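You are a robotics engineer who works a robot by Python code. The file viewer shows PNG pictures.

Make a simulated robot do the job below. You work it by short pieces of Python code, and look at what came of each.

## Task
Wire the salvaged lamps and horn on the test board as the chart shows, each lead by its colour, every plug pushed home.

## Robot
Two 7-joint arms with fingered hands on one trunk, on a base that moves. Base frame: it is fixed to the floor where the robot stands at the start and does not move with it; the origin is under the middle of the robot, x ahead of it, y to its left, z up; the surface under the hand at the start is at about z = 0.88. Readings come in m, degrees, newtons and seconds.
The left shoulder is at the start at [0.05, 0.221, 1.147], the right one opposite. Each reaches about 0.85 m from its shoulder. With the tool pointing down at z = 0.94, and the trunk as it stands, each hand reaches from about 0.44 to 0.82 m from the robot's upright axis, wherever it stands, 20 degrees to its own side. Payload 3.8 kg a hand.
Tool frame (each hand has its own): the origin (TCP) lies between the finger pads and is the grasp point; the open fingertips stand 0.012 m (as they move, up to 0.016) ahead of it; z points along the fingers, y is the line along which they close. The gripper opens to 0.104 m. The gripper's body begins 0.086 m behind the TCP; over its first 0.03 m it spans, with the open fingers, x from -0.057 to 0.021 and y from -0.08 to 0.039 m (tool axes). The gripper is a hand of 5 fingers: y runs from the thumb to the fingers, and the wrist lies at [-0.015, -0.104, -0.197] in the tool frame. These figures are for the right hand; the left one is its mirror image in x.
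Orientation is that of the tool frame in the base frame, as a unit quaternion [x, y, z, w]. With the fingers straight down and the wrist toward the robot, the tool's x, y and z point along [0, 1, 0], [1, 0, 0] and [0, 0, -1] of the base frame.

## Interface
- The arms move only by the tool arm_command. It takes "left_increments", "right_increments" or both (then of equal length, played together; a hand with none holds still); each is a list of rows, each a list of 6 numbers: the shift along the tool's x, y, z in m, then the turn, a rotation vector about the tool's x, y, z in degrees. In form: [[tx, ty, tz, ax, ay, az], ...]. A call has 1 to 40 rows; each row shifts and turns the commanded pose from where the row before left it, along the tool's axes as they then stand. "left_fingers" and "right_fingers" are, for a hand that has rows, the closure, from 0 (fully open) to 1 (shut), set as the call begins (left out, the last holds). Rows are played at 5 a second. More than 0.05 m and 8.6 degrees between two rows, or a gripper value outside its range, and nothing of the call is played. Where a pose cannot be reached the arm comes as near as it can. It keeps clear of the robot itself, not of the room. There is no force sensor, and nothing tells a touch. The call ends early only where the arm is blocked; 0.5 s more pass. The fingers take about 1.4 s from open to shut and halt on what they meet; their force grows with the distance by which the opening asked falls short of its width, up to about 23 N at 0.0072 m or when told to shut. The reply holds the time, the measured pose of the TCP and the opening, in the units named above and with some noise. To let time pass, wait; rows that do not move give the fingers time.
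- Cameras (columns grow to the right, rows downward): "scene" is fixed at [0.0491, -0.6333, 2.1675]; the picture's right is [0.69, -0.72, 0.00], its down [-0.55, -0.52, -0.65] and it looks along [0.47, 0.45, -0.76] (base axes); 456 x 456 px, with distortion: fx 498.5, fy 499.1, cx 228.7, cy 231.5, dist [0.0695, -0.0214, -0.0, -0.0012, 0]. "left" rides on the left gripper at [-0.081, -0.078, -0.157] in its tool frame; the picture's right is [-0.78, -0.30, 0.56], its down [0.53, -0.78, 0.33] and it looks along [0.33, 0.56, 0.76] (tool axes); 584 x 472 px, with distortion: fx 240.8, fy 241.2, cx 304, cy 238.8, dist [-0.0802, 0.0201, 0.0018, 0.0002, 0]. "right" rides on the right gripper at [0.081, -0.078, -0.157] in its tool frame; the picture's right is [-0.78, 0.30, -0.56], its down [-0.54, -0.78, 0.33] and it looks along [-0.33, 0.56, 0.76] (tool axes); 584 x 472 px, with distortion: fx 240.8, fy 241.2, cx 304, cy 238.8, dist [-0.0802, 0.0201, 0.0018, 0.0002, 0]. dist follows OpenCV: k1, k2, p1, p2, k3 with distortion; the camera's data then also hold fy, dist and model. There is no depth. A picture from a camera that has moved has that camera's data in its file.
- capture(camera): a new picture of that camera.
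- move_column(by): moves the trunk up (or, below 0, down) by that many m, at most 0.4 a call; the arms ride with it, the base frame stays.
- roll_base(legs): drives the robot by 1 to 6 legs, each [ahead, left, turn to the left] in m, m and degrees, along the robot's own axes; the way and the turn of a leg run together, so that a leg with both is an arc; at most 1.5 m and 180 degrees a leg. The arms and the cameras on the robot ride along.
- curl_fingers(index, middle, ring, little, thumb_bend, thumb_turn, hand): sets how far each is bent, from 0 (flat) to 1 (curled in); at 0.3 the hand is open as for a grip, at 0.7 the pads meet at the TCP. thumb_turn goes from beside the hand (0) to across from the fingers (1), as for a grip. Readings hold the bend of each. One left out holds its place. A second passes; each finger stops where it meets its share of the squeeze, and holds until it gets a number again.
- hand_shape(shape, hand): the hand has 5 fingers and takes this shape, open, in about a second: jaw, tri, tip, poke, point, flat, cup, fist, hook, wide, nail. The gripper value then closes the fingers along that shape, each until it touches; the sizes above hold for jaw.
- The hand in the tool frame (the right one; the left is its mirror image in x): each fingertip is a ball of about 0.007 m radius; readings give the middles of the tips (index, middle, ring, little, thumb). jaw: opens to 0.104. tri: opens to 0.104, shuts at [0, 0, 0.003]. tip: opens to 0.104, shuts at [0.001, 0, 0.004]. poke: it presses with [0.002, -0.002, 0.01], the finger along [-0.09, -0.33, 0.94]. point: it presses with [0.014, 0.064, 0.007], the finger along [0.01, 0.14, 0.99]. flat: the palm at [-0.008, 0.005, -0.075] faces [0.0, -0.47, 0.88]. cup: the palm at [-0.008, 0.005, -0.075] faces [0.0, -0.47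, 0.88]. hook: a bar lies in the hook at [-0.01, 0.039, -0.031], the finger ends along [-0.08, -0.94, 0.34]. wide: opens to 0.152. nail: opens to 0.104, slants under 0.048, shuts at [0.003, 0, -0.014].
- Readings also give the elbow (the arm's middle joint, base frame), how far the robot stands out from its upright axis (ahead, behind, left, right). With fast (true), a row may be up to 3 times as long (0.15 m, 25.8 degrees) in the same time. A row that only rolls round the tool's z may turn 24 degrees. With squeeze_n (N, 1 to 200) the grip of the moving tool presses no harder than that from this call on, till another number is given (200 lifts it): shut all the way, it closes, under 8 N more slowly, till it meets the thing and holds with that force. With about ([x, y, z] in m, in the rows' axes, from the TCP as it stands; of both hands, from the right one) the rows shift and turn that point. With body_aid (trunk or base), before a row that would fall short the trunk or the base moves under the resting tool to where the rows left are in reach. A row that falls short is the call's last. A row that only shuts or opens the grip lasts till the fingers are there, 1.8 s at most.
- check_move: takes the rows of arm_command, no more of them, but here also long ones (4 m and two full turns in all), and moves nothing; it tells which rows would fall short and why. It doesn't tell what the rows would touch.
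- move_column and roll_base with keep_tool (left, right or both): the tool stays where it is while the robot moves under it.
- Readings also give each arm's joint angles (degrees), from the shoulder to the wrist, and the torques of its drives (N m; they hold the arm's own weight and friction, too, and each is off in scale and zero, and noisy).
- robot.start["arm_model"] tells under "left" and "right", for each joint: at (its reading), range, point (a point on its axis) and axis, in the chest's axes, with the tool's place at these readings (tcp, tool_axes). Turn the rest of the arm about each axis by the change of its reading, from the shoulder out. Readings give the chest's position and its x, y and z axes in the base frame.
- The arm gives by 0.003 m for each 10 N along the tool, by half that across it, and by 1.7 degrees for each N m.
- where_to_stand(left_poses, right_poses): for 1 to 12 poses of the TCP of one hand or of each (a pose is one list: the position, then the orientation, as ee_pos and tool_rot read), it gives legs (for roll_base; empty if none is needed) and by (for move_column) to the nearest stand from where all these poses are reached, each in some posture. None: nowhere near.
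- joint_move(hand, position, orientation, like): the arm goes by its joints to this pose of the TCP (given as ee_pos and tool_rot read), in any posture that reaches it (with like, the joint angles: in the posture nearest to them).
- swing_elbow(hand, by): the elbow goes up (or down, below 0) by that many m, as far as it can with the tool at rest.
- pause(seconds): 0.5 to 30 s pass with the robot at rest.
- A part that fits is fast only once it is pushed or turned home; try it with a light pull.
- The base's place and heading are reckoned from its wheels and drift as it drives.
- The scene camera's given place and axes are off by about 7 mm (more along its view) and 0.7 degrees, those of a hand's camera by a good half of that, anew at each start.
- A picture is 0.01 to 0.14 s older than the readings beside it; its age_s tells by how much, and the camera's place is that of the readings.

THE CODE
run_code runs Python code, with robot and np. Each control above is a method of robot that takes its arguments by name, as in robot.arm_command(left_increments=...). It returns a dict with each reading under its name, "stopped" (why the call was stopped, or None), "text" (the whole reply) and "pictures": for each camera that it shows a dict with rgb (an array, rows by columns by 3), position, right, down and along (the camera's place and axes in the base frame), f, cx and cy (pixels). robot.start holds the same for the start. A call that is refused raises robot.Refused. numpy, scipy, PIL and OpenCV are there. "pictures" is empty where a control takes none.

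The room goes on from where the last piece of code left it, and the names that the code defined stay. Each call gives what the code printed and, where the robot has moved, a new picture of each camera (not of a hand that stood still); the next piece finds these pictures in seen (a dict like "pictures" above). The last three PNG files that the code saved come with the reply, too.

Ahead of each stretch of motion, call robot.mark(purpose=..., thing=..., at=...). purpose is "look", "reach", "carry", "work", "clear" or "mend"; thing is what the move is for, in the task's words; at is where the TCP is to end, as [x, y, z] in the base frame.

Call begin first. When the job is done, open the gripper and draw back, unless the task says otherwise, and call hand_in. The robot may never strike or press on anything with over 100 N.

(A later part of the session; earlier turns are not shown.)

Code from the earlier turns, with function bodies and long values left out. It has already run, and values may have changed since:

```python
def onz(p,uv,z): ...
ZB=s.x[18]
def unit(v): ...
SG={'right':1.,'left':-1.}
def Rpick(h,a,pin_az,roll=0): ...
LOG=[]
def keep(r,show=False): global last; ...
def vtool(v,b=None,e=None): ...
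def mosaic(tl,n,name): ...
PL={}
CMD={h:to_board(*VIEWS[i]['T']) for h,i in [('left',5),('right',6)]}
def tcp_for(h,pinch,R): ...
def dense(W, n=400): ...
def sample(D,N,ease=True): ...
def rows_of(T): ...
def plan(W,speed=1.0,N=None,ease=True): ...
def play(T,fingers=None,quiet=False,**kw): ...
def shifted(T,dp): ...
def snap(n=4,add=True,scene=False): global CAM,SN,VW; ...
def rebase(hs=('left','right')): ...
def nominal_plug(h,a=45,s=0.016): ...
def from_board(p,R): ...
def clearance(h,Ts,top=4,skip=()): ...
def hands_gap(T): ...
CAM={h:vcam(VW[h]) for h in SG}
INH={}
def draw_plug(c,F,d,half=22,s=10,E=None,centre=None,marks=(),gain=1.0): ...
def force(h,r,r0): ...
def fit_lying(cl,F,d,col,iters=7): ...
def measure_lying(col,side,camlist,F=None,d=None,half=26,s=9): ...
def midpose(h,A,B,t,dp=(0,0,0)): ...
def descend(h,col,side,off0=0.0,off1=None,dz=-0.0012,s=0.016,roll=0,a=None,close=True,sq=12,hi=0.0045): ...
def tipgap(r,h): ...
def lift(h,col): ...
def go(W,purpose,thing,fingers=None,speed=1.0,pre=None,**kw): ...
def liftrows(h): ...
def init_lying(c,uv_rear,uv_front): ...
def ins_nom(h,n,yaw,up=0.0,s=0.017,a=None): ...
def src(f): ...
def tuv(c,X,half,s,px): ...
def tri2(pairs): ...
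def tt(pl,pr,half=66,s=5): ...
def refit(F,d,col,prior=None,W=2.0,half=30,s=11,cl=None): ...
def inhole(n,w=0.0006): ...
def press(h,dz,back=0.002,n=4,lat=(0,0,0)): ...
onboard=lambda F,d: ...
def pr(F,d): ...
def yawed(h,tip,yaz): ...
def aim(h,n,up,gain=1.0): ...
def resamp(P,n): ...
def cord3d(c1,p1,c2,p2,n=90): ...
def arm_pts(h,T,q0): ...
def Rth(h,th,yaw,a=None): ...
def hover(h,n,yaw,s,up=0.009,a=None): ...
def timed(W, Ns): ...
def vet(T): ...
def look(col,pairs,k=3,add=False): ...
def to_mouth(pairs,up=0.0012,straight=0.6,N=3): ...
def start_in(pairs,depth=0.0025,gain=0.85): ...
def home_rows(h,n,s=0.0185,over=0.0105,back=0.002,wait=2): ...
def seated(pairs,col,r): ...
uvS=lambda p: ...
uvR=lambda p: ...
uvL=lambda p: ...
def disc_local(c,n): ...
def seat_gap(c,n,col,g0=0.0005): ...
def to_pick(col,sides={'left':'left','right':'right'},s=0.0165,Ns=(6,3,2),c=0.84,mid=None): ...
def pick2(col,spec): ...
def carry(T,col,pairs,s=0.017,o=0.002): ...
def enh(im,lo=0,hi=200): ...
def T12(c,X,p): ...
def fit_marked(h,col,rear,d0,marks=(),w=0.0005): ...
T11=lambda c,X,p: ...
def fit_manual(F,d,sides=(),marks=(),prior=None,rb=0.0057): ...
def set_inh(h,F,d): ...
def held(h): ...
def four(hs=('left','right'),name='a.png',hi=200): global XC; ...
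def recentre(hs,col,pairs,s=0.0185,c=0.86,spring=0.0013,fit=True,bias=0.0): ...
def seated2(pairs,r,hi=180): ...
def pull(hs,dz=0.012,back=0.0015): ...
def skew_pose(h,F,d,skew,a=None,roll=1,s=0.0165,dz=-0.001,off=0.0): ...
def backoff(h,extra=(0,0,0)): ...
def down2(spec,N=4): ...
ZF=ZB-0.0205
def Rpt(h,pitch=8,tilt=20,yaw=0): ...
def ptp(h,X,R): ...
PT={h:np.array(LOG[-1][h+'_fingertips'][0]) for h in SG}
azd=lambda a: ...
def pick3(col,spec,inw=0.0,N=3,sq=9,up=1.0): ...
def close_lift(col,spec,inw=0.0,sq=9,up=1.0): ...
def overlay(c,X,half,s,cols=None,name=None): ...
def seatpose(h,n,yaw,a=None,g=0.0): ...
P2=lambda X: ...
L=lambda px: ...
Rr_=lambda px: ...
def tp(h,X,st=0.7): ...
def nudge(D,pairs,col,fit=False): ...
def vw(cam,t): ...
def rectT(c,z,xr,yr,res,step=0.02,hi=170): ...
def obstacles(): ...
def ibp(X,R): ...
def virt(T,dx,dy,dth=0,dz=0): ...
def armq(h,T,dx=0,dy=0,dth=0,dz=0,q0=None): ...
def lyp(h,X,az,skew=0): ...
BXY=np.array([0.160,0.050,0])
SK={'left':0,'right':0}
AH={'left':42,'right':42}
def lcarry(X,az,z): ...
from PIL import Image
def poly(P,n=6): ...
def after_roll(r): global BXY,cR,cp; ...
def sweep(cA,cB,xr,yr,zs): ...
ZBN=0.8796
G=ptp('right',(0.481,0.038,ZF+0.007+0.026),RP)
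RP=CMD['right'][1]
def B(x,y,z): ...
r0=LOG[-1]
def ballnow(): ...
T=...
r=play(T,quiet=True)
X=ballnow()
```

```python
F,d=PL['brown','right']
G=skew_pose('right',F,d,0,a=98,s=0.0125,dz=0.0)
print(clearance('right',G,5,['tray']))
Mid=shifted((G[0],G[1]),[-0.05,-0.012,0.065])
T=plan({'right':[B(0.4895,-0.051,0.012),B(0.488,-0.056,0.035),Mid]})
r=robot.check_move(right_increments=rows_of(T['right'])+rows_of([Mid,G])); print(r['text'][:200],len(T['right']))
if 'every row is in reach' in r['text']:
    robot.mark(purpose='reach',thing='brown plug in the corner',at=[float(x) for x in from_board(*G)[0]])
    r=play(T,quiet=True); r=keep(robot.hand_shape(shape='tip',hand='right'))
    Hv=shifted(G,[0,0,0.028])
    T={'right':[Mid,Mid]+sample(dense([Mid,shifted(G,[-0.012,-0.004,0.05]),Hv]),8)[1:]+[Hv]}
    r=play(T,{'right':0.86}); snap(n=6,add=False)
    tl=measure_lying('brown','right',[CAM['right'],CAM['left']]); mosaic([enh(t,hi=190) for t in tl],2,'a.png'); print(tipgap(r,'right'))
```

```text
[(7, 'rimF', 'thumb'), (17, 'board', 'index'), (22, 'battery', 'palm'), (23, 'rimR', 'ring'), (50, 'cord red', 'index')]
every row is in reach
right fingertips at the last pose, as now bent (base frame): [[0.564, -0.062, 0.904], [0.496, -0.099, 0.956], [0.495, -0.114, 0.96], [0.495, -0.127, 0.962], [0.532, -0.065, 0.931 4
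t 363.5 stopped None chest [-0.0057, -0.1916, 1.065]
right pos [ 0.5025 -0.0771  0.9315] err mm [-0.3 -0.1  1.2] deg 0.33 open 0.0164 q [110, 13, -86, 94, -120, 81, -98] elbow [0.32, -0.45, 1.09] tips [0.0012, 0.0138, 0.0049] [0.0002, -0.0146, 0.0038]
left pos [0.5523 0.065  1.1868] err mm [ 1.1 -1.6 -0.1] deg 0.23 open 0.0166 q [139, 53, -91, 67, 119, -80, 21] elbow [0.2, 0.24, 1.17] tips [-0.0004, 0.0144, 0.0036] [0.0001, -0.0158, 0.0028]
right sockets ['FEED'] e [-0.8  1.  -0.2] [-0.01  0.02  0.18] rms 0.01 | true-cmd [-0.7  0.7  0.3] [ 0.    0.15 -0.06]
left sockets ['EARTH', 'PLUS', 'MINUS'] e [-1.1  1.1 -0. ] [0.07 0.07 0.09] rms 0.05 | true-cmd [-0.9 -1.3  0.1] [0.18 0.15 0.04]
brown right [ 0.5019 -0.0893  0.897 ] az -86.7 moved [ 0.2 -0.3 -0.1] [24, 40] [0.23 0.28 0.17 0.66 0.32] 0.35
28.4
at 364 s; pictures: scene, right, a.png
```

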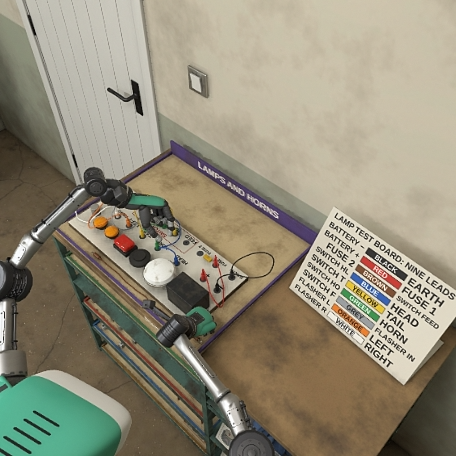

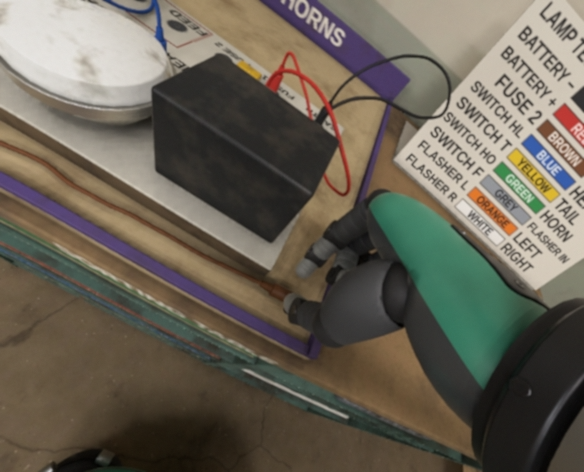

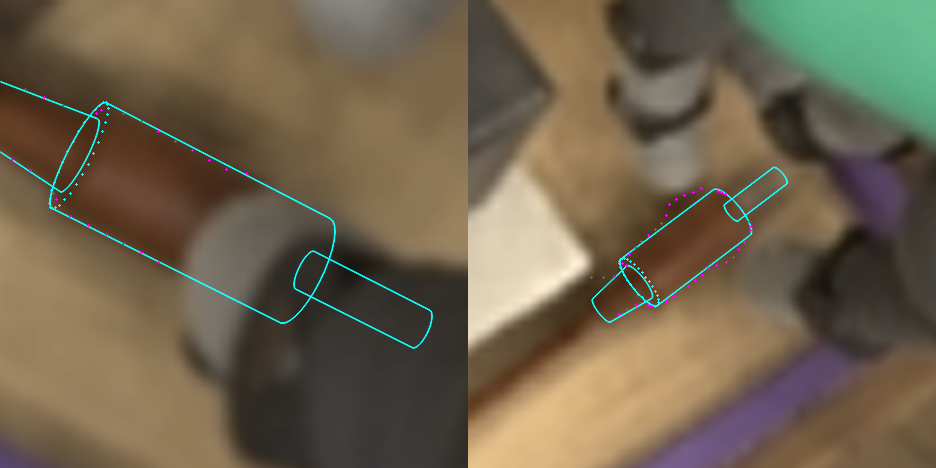

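```python
AH['right']=98; SK['right']=0
r=pick3('brown',{'right':('brown','right',0.0125,-0.002,-0.0008)},0.0,3,up=0.8)
```

```text
right down: err [ 0.  -0.6  2. ] tips [0.0012, 0.0138, 0.0049] [-0.0001, -0.0151, 0.0025] force [ 0.5  0.6 -4.8] elbow [ 0.324 -0.448  1.076]
closed {'right': 21.1}
lifted {'right': 21.1}
right sockets ['FEED'] e [-0.9  1.5  0. ] [0.01 0.   0.23] rms 0.01 | true-cmd [ 1.1  1.  -1.1] [0.02 0.05 0.39]
left sockets ['EARTH', 'MINUS'] e [-0.6  1.  -0.1] [0.11 0.04 0.02] rms 0.04 | true-cmd [-0.8 -1.3  0.3] [ 0.22  0.12 -0.03]
at 367 s; pictures: scene, right, a.png
```

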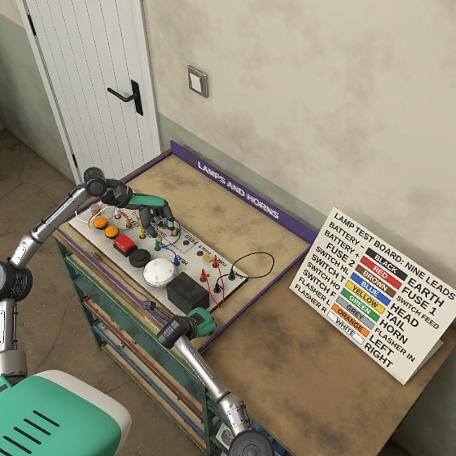

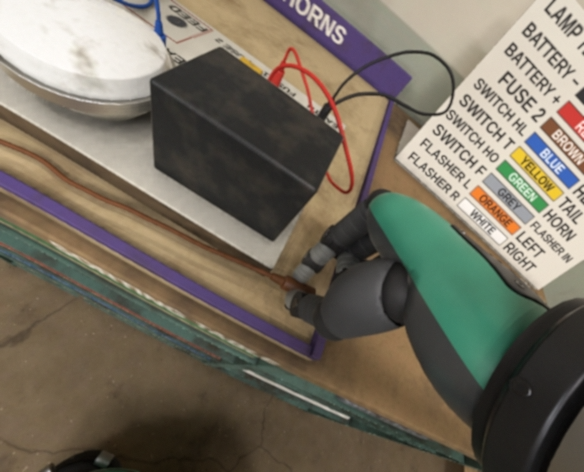

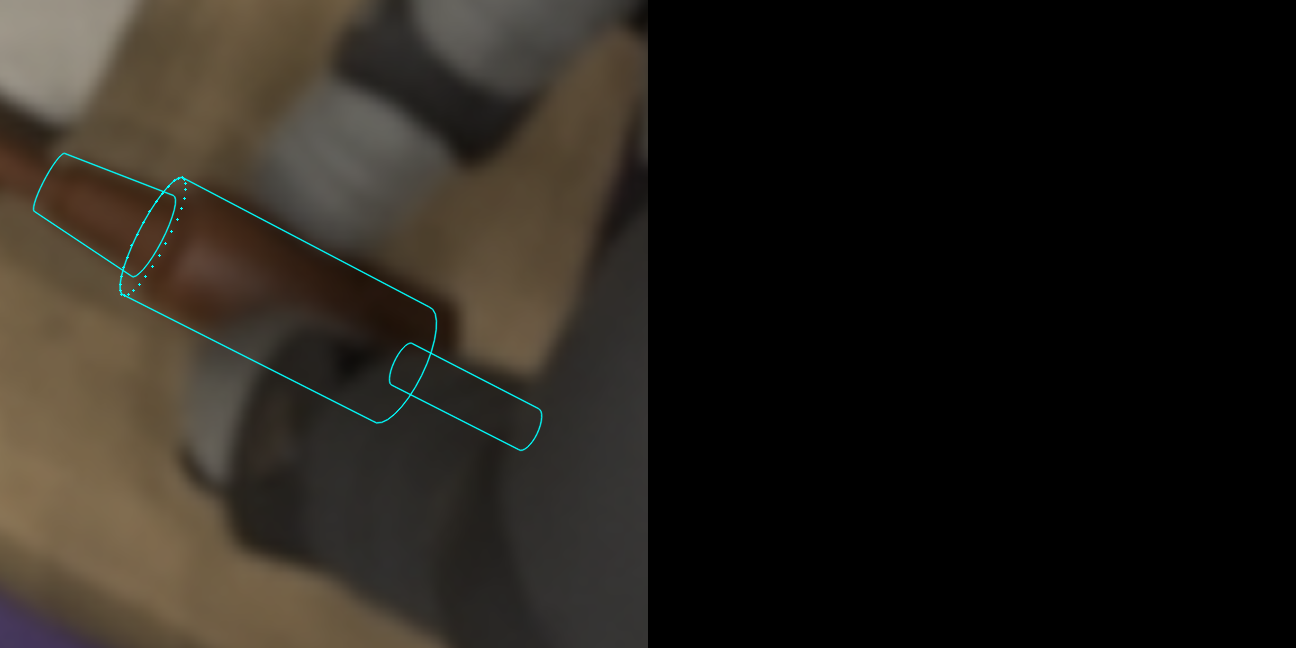

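```python
FLO={'dz':0.0}
def ZP(): return ZB-0.0150+FLO['dz']
def skew_pose(h,F,d,skew,a=None,roll=1,s=0.0165,dz=-0.001,off=0.0):
    a=AH[h] if a is None else a; az=np.degrees(np.arctan2(d[1],d[0]))+SG[h]*skew; R=Rpick(h,a,az,roll)
    P=F-d*s+R[:,1]*off; P[2]=ZB-0.0148+FLO['dz']+dz; return tcp_for(h,P,R)
def rc(X,az,a=None): return tcp_for('right',X,Rpick('right',AH['right'] if a is None else a,az,1))
SET=rc((0.545,-0.33,ZBN+0.0072),-82)
T=plan({'right':[rc((0.504,-0.115,0.932),-86),rc((0.525,-0.22,0.925),-83),rc((0.542,-0.31,0.90),-82),SET]},N=13)
FIN=rc((0.5445,-0.326,ZBN+0.02),-82,42)
T2=sample(dense([SET,FIN]),8)
r=robot.check_move(right_increments=rows_of(T['right'])+rows_of(T2)); print(r['text'][:100])
if 'every row is in reach' in r['text']:
    robot.mark(purpose='carry',thing='brown lead out of the trough',at=[float(x) for x in from_board(*SET)[0]])
    r0=LOG[-1]; r=play(T); print(tipgap(r,'right'),force('right',r,r0)[0]); snap(n=6,add=False,scene=True)
    FLO['dz']=ZBN-ZF
    tl=measure_lying('brown','right',[CAM['right'],CAM['left']],F=(0.547,-0.343,ZP()),d=azd(-82)); mosaic([enh(t,hi=190) for t in tl],2,'a.png')
```

```text
every row is in reach
right fingertips at the last pose, as now bent (base frame): [[0.556, -0.327, 
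t 370.1 stopped None chest [-0.0064, -0.1911, 1.0652]
right pos [ 0.5484 -0.3303  0.8927] err mm [1.4 0.1 0.9] deg 0.41 open 0.006 q [102, 55, -83, 108, -113, 63, -128] elbow [0.22, -0.64, 1.05] tips [0.001, 0.0092, 0.003] [0.001, -0.0105, 0.0038]
left pos [0.5513 0.0655 1.1877] err mm [ 0.1 -1.1  0.8] deg 0.16 open 0.0166 q [139, 53, -91, 67, 119, -80, 21] elbow [0.2, 0.24, 1.17] tips [-0.0004, 0.0144, 0.0036] [0.0001, -0.0158, 0.0028]
19.7 [-1.3 -1.2 -5.5]
right sockets [] e [0. 0. 0.] [0. 0. 0.] rms None | true-cmd [ 0.8 -0.4  0.9] [ 0.11 -0.25  0.23]
left sockets ['EARTH', 'PLUS', 'MINUS'] e [-1.7  1.4 -0.3] [0.1  0.14 0.1 ] rms 0.04 | true-cmd [-1.8 -0.3  0.4] [0.09 0.1  0.04]
brown right [ 0.5479 -0.3437  0.8861] az -81.7 moved [  46.  -254.4  -10.9] [29, 40] [0.25 0.26 0.51 0.62 0.35] 0.62
at 370 s; pictures: scene, right, a.png
```

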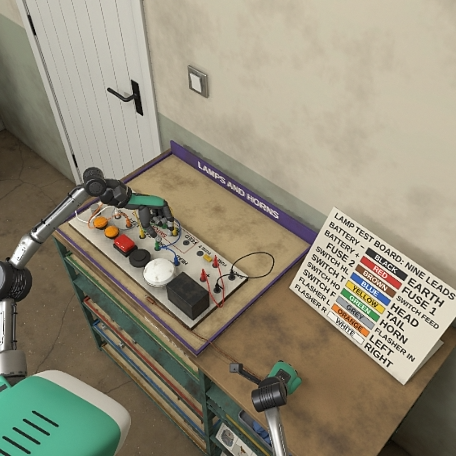

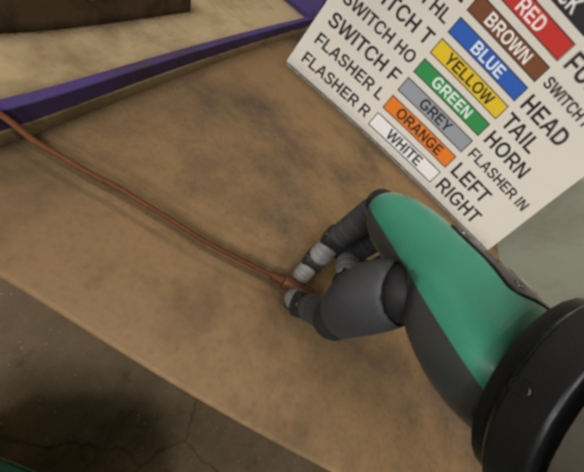

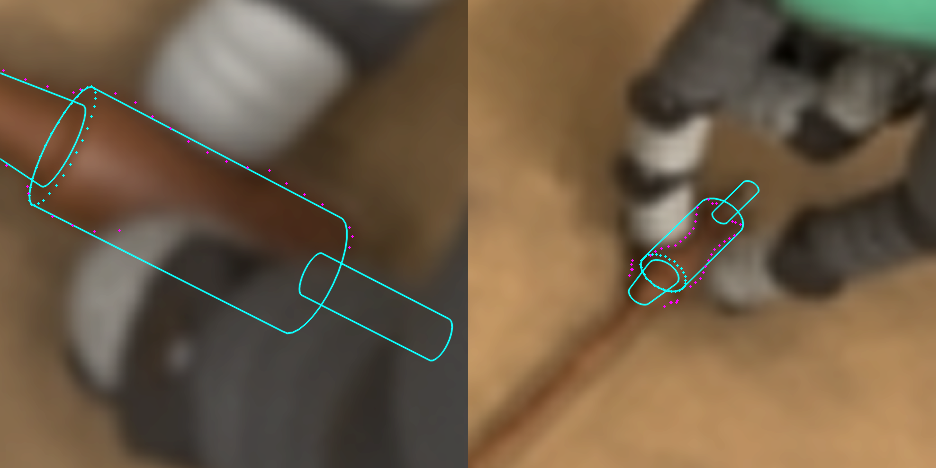

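```python
AH['right']=42; SK['right']=0
F,d=PL['brown','right']
FIN=shifted(skew_pose('right',F,d,0,dz=0.0,off=0.0005),[0,0,0.020])
P0=CMD['right']; U=shifted(P0,[0,0,0.009])
T={'right':[P0,P0,shifted(P0,[0,0,0.001])]+sample(dense([shifted(P0,[0,0,0.001]),(U[0],midpose('right',U,FIN,0.08)[1]),FIN]),10)[1:]}
if vet(T):
    robot.mark(purpose='reach',thing='brown right plug, working grip',at=[float(x) for x in from_board(*FIN)[0]-[0,0,0.022]])
    r=play(T,{'right':0.85}); snap(n=6,add=False,scene=True); print(tipgap(r,'right'))
    tl=measure_lying('brown','right',[CAM['right'],CAM['left']])+measure_lying('brown','right',[CAM['right']]); mosaic([enh(t,hi=190) for t in tl],3,'a.png')
```

```text
right max step 0.005 7.4 [(-10, 'tray', 'index', 0), (50, 'rimF', 'camera', 10), (50, 'rimR', 'camera', 10), (115, 'board', 'camera', 10)]
hands (0.267, 12, 'thumb', 'wrist')
in reach
t 373.6 stopped None chest [-0.0063, -0.1907, 1.0656]
right pos [ 0.5493 -0.3231  0.9056] err mm [ 1.9  0.2 -3.1] deg 0.12 open 0.0132 q [116, 25, -104, 101, -136, 100, -131] elbow [0.31, -0.51, 1.1] tips [-0.0004, 0.015, 0.0044] [0.0006, -0.016, 0.003]
left pos [0.5509 0.0639 1.1868] err mm [-0.3 -2.7 -0.1] deg 0.23 open 0.0166 q [139, 53, -91, 67, 119, -80, 21] elbow [0.2, 0.24, 1.17] tips [-0.0004, 0.0144, 0.0036] [0.0001, -0.0158, 0.0028]
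right sockets [] e [0. 0. 0.] [0. 0. 0.] rms None | true-cmd [ 1.8 -0.5 -2.9] [-0.03  0.06  0.03]
left sockets ['EARTH', 'PLUS', 'MINUS'] e [-0.7  1.2 -0.2] [0.1  0.07 0.05] rms 0.03 | true-cmd [-1.3 -1.4  0.2] [0.22 0.14 0.06]
31.0
brown right [ 0.5512 -0.3457  0.8851] az -80.9 moved [ 3.3 -2.  -1. ] [40, 19] [0.27 0.53 0.14 0.63 0.27] 0.32
brown right [ 0.5509 -0.3452  0.8851] az -81.4 moved [-0.2  0.5  0. ] [40] [0.3  0.57 0.15 0.65 0.26] 0.29
at 374 s; pictures: scene, right, a.png
```

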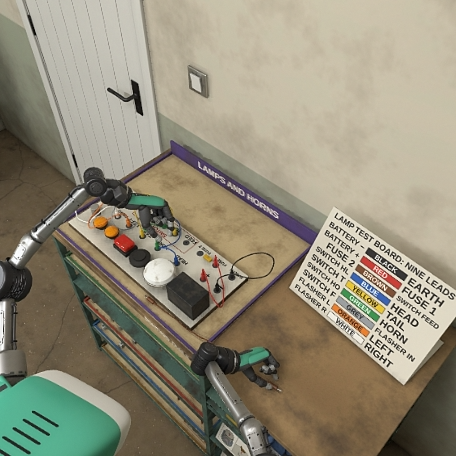

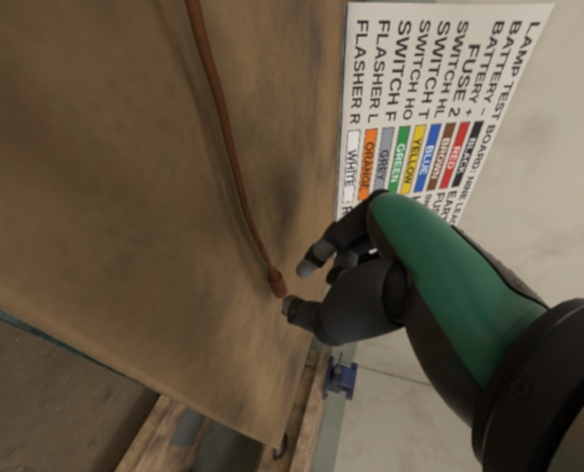

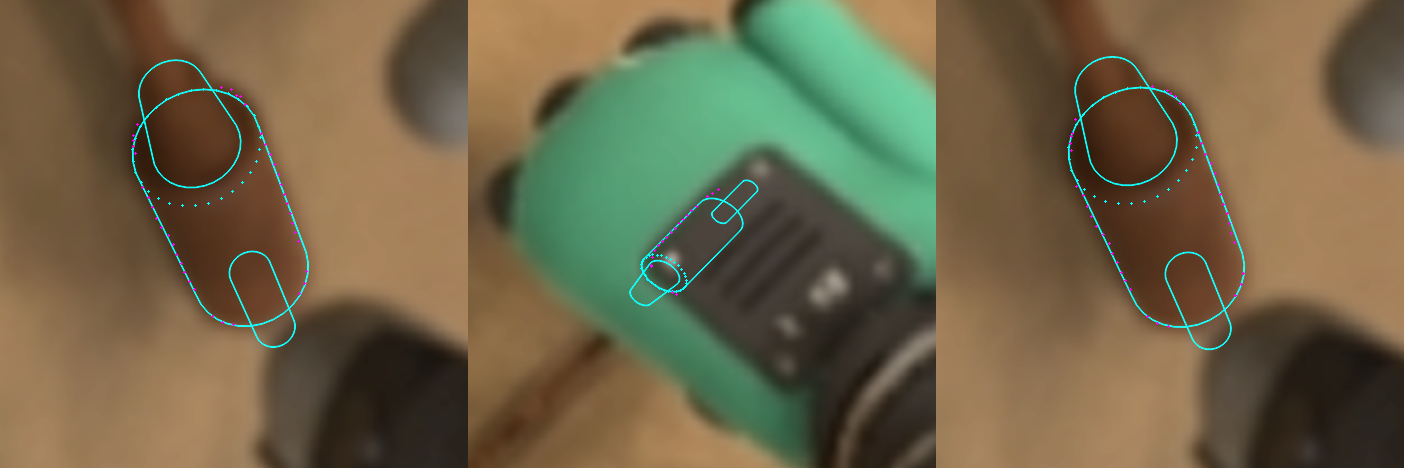

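```python
FLO['dz']=ZBN-ZF+0.0004
tl=measure_lying('brown','right',[CAM['right']])
r=pick3('brown',{'right':('brown','right',0.0165,-0.0035,0.0005)},0.0,3)
```

```text
brown right [ 0.5503 -0.3441  0.8855] az -81.3 moved [-0.6  1.1  0.4] [40] [0.3  0.57 0.15 0.65 0.26] 0.29
right down: err [-0.7 -0.2  4. ] tips [-0.0004, 0.015, 0.0044] [-0.0014, -0.0153, 0.0026] force [-1.2  0.9 -6.5] elbow [ 0.306 -0.506  1.098]
closed {'right': 20.9}
lifted {'right': 21.3}
right sockets [] e [0. 0. 0.] [0. 0. 0.] rms None | true-cmd [ 0.3 -1.   2.4] [0.24 0.11 0.18]
left sockets ['EARTH', 'PLUS', 'MINUS'] e [-1.1  1.  -0.2] [0.06 0.08 0.07] rms 0.04 | true-cmd [-1.4 -1.5  0.8] [0.23 0.09 0.06]
at 377 s; pictures: scene, right, a.png
```

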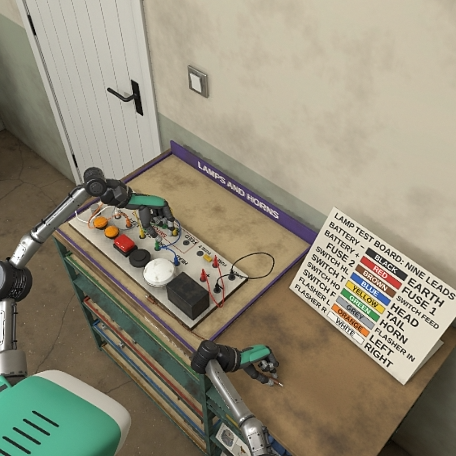

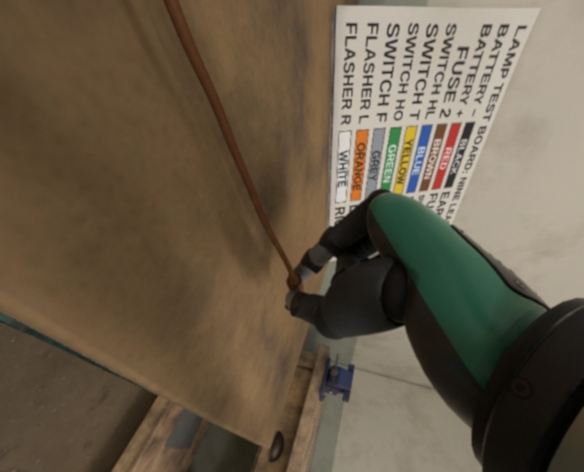

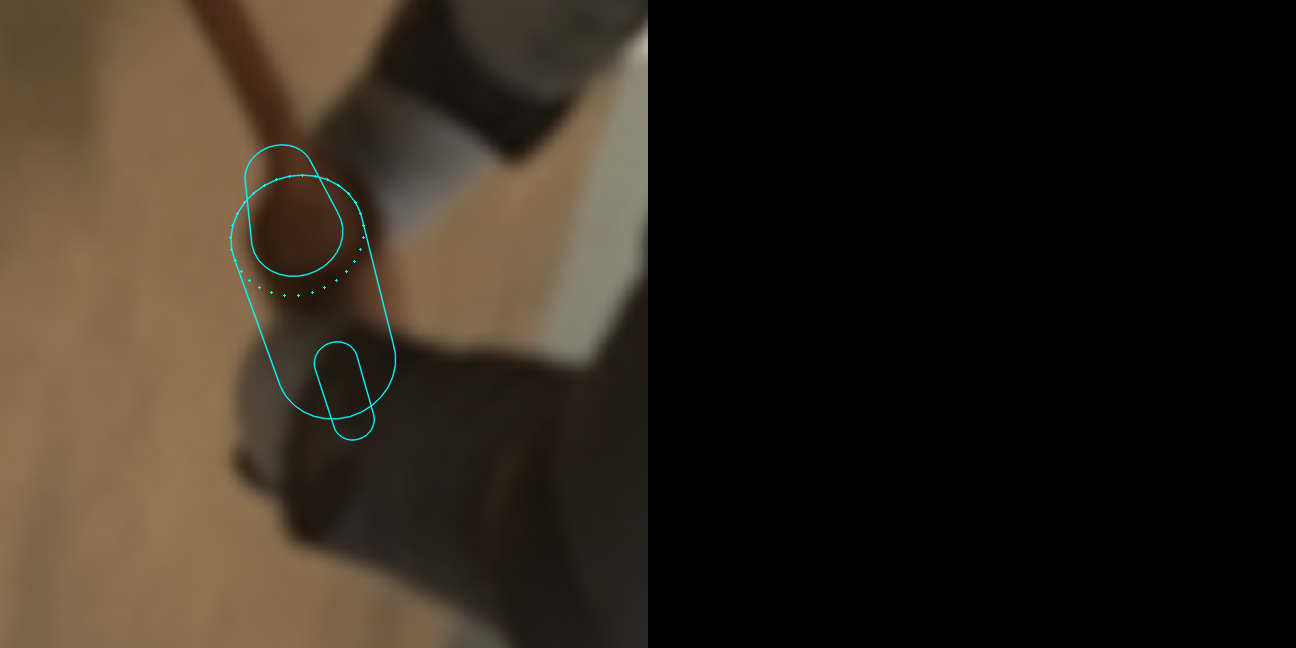

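```python
def lc(X,az): return tcp_for('left',X,Rpick('left',42,az,1))
Wr=[rc((0.565,-0.42,0.965),-81),rc((0.585,-0.55,0.985),-81),rc((0.595,-0.62,0.935),-81)]
Wl=[tcp_for('left',(0.54,0.0,1.12),Rth('left',55,2)),tcp_for('left',(0.53,-0.11,1.02),Rth('left',25,-6)),lc((0.525,-0.18,0.915),99)]
T=timed({'left':Wl,'right':Wr},[5,5,5])
T={h:t+[shifted(t[-1],[0,0,-0.03 if h=='left' else 0])] for h,t in T.items()}
vet(T)
for h in SG:
    q=np.radians(LOG[-1][h+'_joint angles'])
    for i in range(0,len(T[h]),4):
        P,q=arm_pts(h,T[h][i],q); print(h,i,np.degrees(q).round().astype(int).tolist(),'elb',P[3].round(2),'wr',P[5].round(2))
for by in (-0.30,-0.38):
    print(by,armq('left',T['left'][-1],0,by-BXY[1]),armq('right',T['right'][-1],0,by-BXY[1]))
```

```text
left max step 0.034 6.2 [(-13, 'tray', 'thumb', 14), (49, 'rimR', 'index', 14), (51, 'cord red', 'index', 7), (67, 'rimF', 'thumb', 12)]
right max step 0.03 0.1 [(31, 'tray', 'thumb', 0), (81, 'rimF', 'camera', 0), (81, 'rimR', 'camera', 0), (141, 'board', 'camera', 0)]
hands (0.045, 15, 'camera', 'camera')
in reach
right 0 [117, 25, -103, 101, -135, 101, -132] elb [ 0.3  -0.51  1.11] wr [ 0.42 -0.21  1.06]
right 4 [122, 37, -103, 105, -134, 96, -140] elb [ 0.27 -0.56  1.13] wr [ 0.43 -0.28  1.1 ]
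right 8 [125, 51, -104, 105, -135, 87, -152] elb [ 0.23 -0.62  1.12] wr [ 0.45 -0.38  1.13]
right 12 [125, 61, -106, 102, -138, 77, -159] elb [ 0.19 -0.65  1.11] wr [ 0.46 -0.47  1.11]
right 16 [122, 64, -108, 100, -140, 71, -159] elb [ 0.18 -0.66  1.09] wr [ 0.47 -0.5   1.08]
left 0 [139, 53, -91, 67, 119, -80, 21] elb [0.2  0.24 1.17] wr [0.47 0.19 1.35]
left 4 [145, 51, -99, 85, 102, -78, 37] elb [0.2  0.24 1.19] wr [0.44 0.08 1.33]
left 8 [146, 32, -108, 93, 88, -84, 57] elb [0.24 0.16 1.22] wr [ 0.43 -0.1   1.26]
left 12 [139, 4, -116, 83, 83, -93, 66] elb [0.28 0.02 1.21] wr [ 0.44 -0.26  1.15]
left 16 [127, -15, -125, 67, 81, -99, 65] elb [ 0.29 -0.07  1.15] wr [ 0.44 -0.34  1.03]
-0.3 ([115, 13, -106, 89, 53, -112, 61], 0.0, [0.32, -0.04, 1.1], 0.486) ([124, 50, -110, 102, -138, 81, -148], 0.0, [0.23, -0.73, 1.12], 0.437)
-0.38 ([117, 27, -109, 99, 50, -108, 60], 0.0, [0.3, -0.05, 1.11], 0.448) ([122, 38, -108, 99, -136, 88, -142], 0.0, [0.27, -0.76, 1.12], 0.448)
at 377 s; pictures: scene
```

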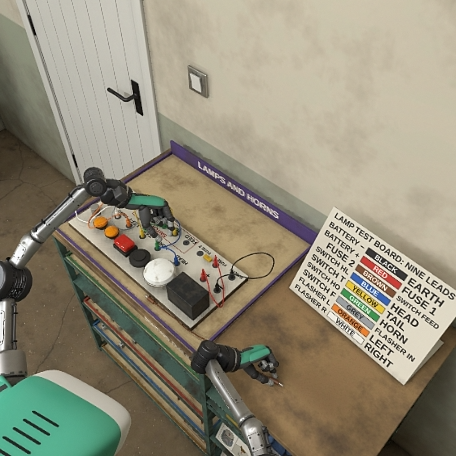

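```python
def rp(X,th,yaw=9): return tcp_for('right',X,Rth('right',th,yaw))
Wr=[rp((0.56,-0.39,1.01),-6),rp((0.575,-0.48,1.07),-12),rp((0.588,-0.56,1.055),-12),rp((0.597,-0.622,0.945),0)]
Wl=[tcp_for('left',(0.548,0.045,1.165),Rth('left',70,7)),tcp_for('left',(0.543,0.0,1.135),Rth('left',58,3)),tcp_for('left',(0.536,-0.06,1.09),Rth('left',42,-2)),tcp_for('left',(0.53,-0.14,1.00),Rth('left',18,-7))]
T=timed({'left':Wl,'right':Wr},[5,4,5,6])
if vet(T):
    robot.mark(purpose='carry',thing='brown lead out of the trough',at=[float(x) for x in from_board(*T['right'][-1])[0]])
    r=play(T); print(tipgap(r,'right')); snap(n=6,add=False,scene=True)
    Image.fromarray(rectT(CAM['scene'],ZBN+0.005,(0.43,0.70),(-0.68,0.0),0.0006,0.05,190)).save('a.png')
```

```text
left max step 0.027 4.1 [(59, 'cord red', 'index', 15), (78, 'battery', 'index', 15), (94, 'rimR', 'index', 18), (102, 'tray', 'index', 18)]
right max step 0.031 2.0 [(42, 'tray', 'thumb', 0), (78, 'rimF', 'camera', 0), (78, 'rimR', 'camera', 0), (135, 'board', 'camera', 0)]
hands (0.125, 20, 'camera', 'wrist')
in reach
t 381.5 stopped None chest [-0.0066, -0.1909, 1.0657]
right pos [ 0.5989 -0.6162  0.9478] err mm [ 0.5  1.8 -0.5] deg 0.17 open 0.0 q [127, 63, -112, 98, -137, 70, -160] elbow [0.18, -0.66, 1.11] tips [0.0017, 0.0099, 0.0065] [0.0004, -0.0109, 0.0031]
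left pos [ 0.5331 -0.1446  1.0039] err mm [ 0.8 -2.4 -0.4] deg 0.17 open 0.0166 q [140, 7, -113, 82, 84, -94, 63] elbow [0.28, 0.04, 1.22] tips [-0.0004, 0.0144, 0.0036] [0.0001, -0.0158, 0.0028]
21.1
right sockets [] e [0. 0. 0.] [0. 0. 0.] rms None | true-cmd [-0.2  1.3 -0.4] [ 0.16 -0.1   0.06]
left sockets ['EARTH', 'MINUS'] e [-1.5  1.5  0.6] [0.07 0.02 0.13] rms 0.01 | true-cmd [-0.4 -0.1  0.2] [ 0.19 -0.07  0.06]
at 381 s; pictures: scene, right, left, a.png
```

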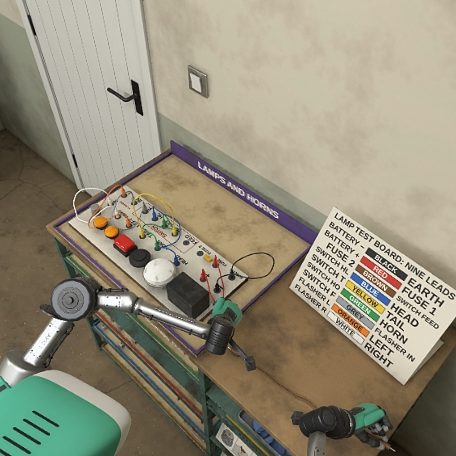

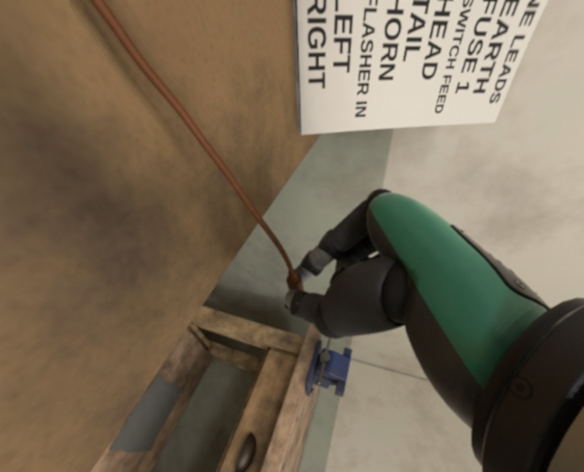

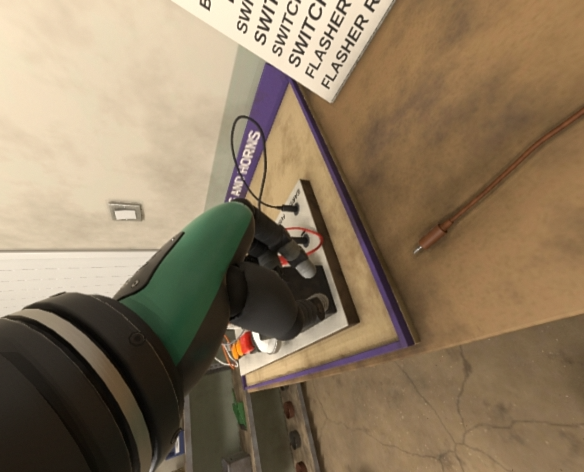

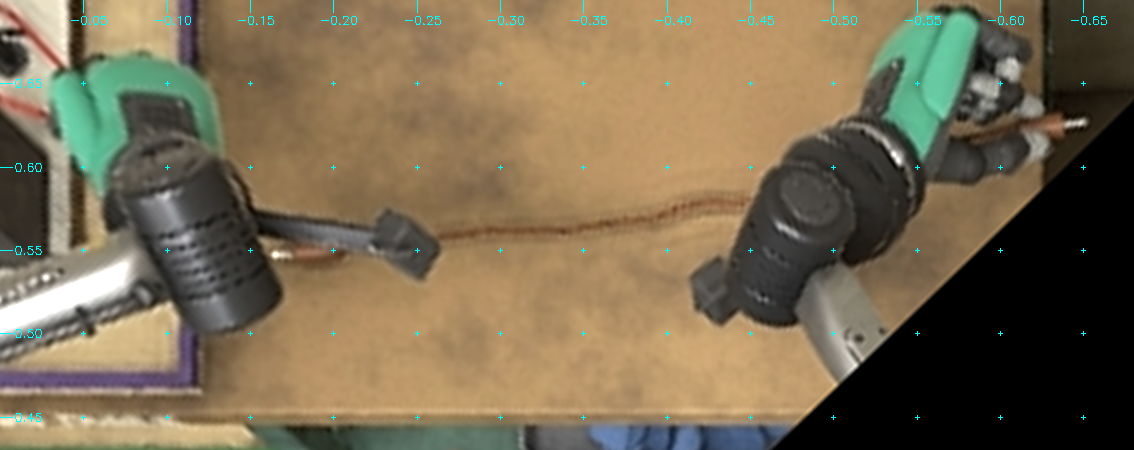

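```python
X0=onz(CAM['left'],(421,245),ZP()); X1=onz(CAM['left'],(441,230),ZP()); print(X0,X1)
tl=measure_lying('brown','left',[CAM['left']],F=X0,d=unit(X0-X1)); M1=PL['brown','left']
F,d=PL['brown','left']; AH['left']=42; SK['left']=0
G=skew_pose('left',F,d,0,dz=-0.0035,off=0.0005); Hv=shifted(G,[0,0,0.027])
T=plan({'left':[Hv]},N=5); TT={'left':T['left']+[G]}
print(clearance('left',G,3,['tray']),hands_gap({'left':[G],'right':[CMD['right']]}))
r=robot.check_move(left_increments=rows_of(TT['left'])); print(r['text'][:300])
if 'every row is in reach' in r['text']:
    robot.mark(purpose='reach',thing='brown left plug',at=[float(x) for x in from_board(*G)[0]])
    r=play(T); snap(n=6,add=False); tl+=measure_lying('brown','left',[CAM['left']]); print(tipgap(r,'left'))
mosaic([enh(t,hi=220) for t in tl],2,'a.png')
```

```text
[ 0.5487 -0.1752  0.8855] [ 0.5498 -0.2007  0.8855]
brown left [ 0.5481 -0.1774  0.8855] az 96.0 moved [  62.6 -622.9  -11.2] [40] [0.15 0.21 0.15 0.52 0.29] 0.18
[(64, 'rimR', 'index'), (93, 'rimF', 'thumb'), (120, 'cord red', 'little')] (0.049, 0, 'wrist', 'camera')
every row is in reach
left fingertips at the last pose, as now bent (base frame): [[0.568, -0.197, 0.882], [0.552, -0.231, 0.923], [0.547, -0.226, 0.941], [0.545, -0.224, 0.953], [0.537, -0.2, 0.883]]
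t 383.0 stopped None chest [-0.0067, -0.1912, 1.0663]
right pos [ 0.5983 -0.6171  0.9479] err mm [-0.1  0.9 -0.4] deg 0.11 open 0.0 q [127, 62, -112, 98, -137, 70, -160] elbow [0.18, -0.66, 1.11] tips [0.0017, 0.0099, 0.0065] [0.0004, -0.0109, 0.0031]
left pos [ 0.5533 -0.1996  0.9128] err mm [ 0.6 -2.3  0.2] deg 0.15 open 0.0166 q [120, -14, -114, 58, 66, -103, 55] elbow [0.3, -0.07, 1.12] tips [-0.0004, 0.0144, 0.0036] [0.0001, -0.0158, 0.0028]
right sockets [] e [0. 0. 0.] [0. 0. 0.] rms None | true-cmd [ 0.2  0.9 -1. ] [ 0.02 -0.04  0.13]
left sockets [] e [0. 0. 0.] [0. 0. 0.] rms None | true-cmd [ 0.6 -1.8  0. ] [ 0.01 -0.01 -0.16]
brown left [ 0.549  -0.1801  0.8855] az 94.9 moved [ 0.9 -2.7 -0. ] [40] [0.18 0.57 0.15 0.61 0.26] 0.28
30.2
at 383 s; pictures: scene, left, a.png
```

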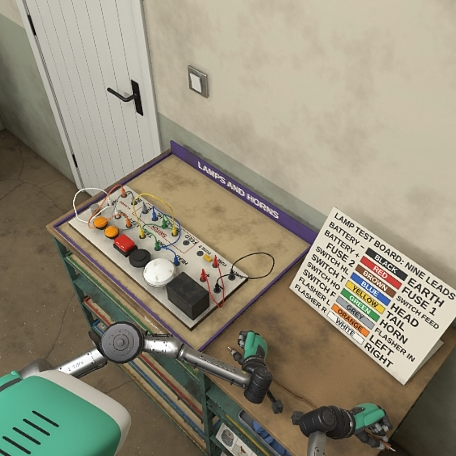

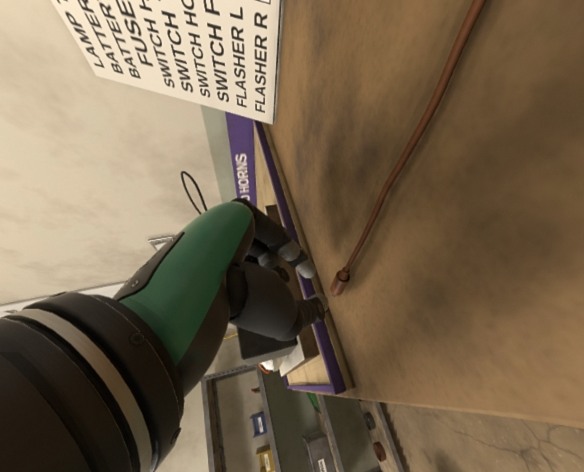

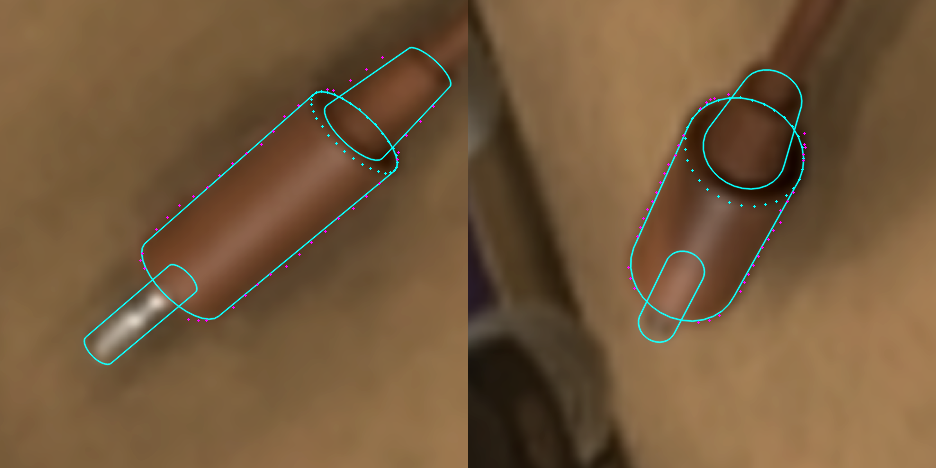

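```python
PL['brown','left']=(np.array([0.5492,-0.1795,0.8855]),azd(95.3))
r=pick3('brown',{'left':('brown','left',0.0165,-0.0035,0.0005)},1.0,3); print(tipgap(LOG[-1],'right'))
```

```text
left down: err [0.7 0.2 5. ] tips [0.0003, 0.0153, 0.0042] [0.0023, -0.016, 0.0031] force [-1.7 -0.7 -9.8] elbow [ 0.31  -0.067  1.096]
tips not seated as expected
right sockets [] e [0. 0. 0.] [0. 0. 0.] rms None | true-cmd [-1.6  0.5 -0.8] [ 0.11 -0.15  0.12]
left sockets [] e [0. 0. 0.] [0. 0. 0.] rms None | true-cmd [ 0.3 -0.   4.8] [ 0.19 -0.52  0.45]
21.1
at 384 s; pictures: scene, left, a.png
```

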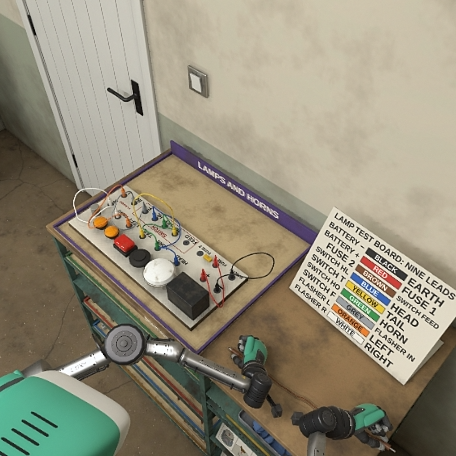

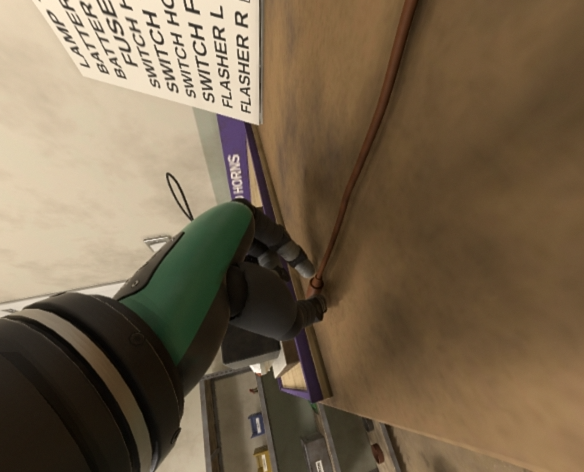

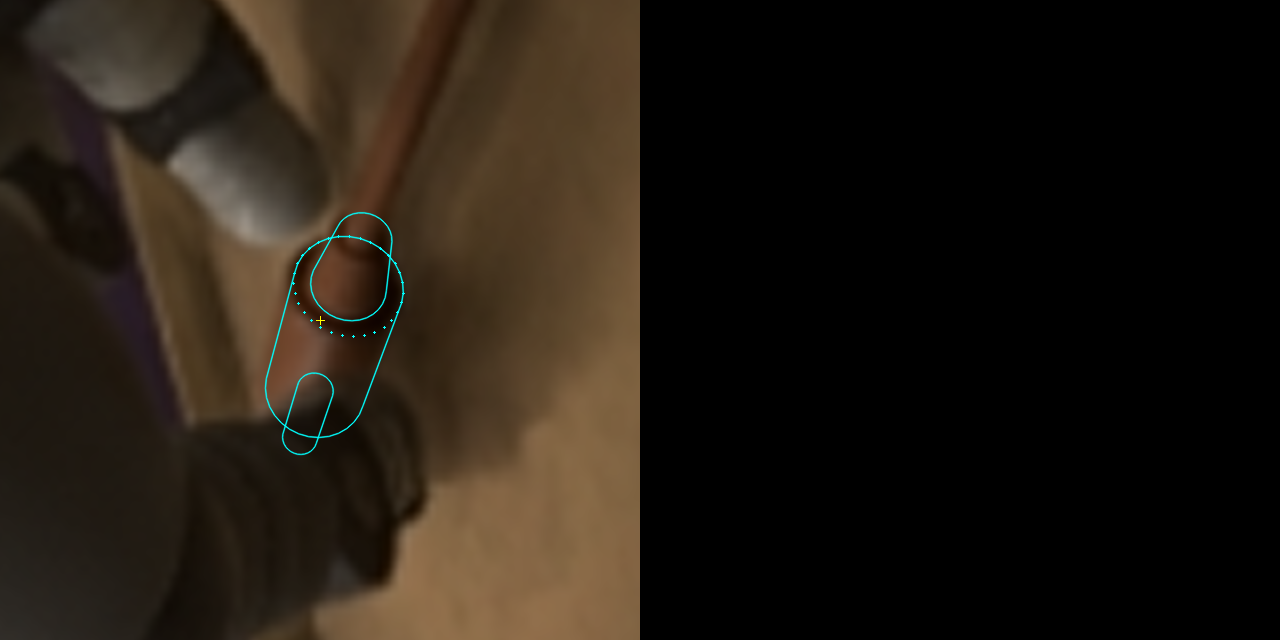

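```python
P=CMD['left']; U=shifted(P,[0,0,0.0008]); spec={'left':('brown','left',0.0165,-0.0035,0.0005)}
r=play({'left':[P,U,U,U]},{'left':1.0},squeeze_n=9,quiet=True); print('closed',tipgap(r,'left'),tipgap(r,'right'))
robot.mark(purpose='carry',thing='brown lead',at=[float(x) for x in from_board(*U)[0]+[0,0,0.03]])
T={'left':[U]+[shifted(U,-PL['brown','left'][1]*b+[0,0,z]) for b,z in ((0,0.005),(0.001,0.012),(0.003,0.021),(0.006,0.032))]}
r=play(T,quiet=True); print('lifted',{h:tipgap(r,h) for h in SG}); snap(add=False,scene=True); tl=[]
for h in ('left','right'):
    INH.pop(h,None); F,d=nominal_plug(h,AH[h],0.0165); tl.append(enh(draw_plug(CAM[h],F+[0,0,-0.003],d,36,9),hi=170))
mosaic(tl,2,'a.png')
```

```text
closed 22.6 21.1
lifted {'right': 21.1, 'left': 21.9}
right sockets [] e [0. 0. 0.] [0. 0. 0.] rms None | true-cmd [ 0.4  0.1 -1.5] [ 0.04 -0.09  0.06]
left sockets [] e [0. 0. 0.] [0. 0. 0.] rms None | true-cmd [-0.6  1.2 -0.3] [-0.1  -0.06  0.34]
at 387 s; pictures: scene, left, a.png
```

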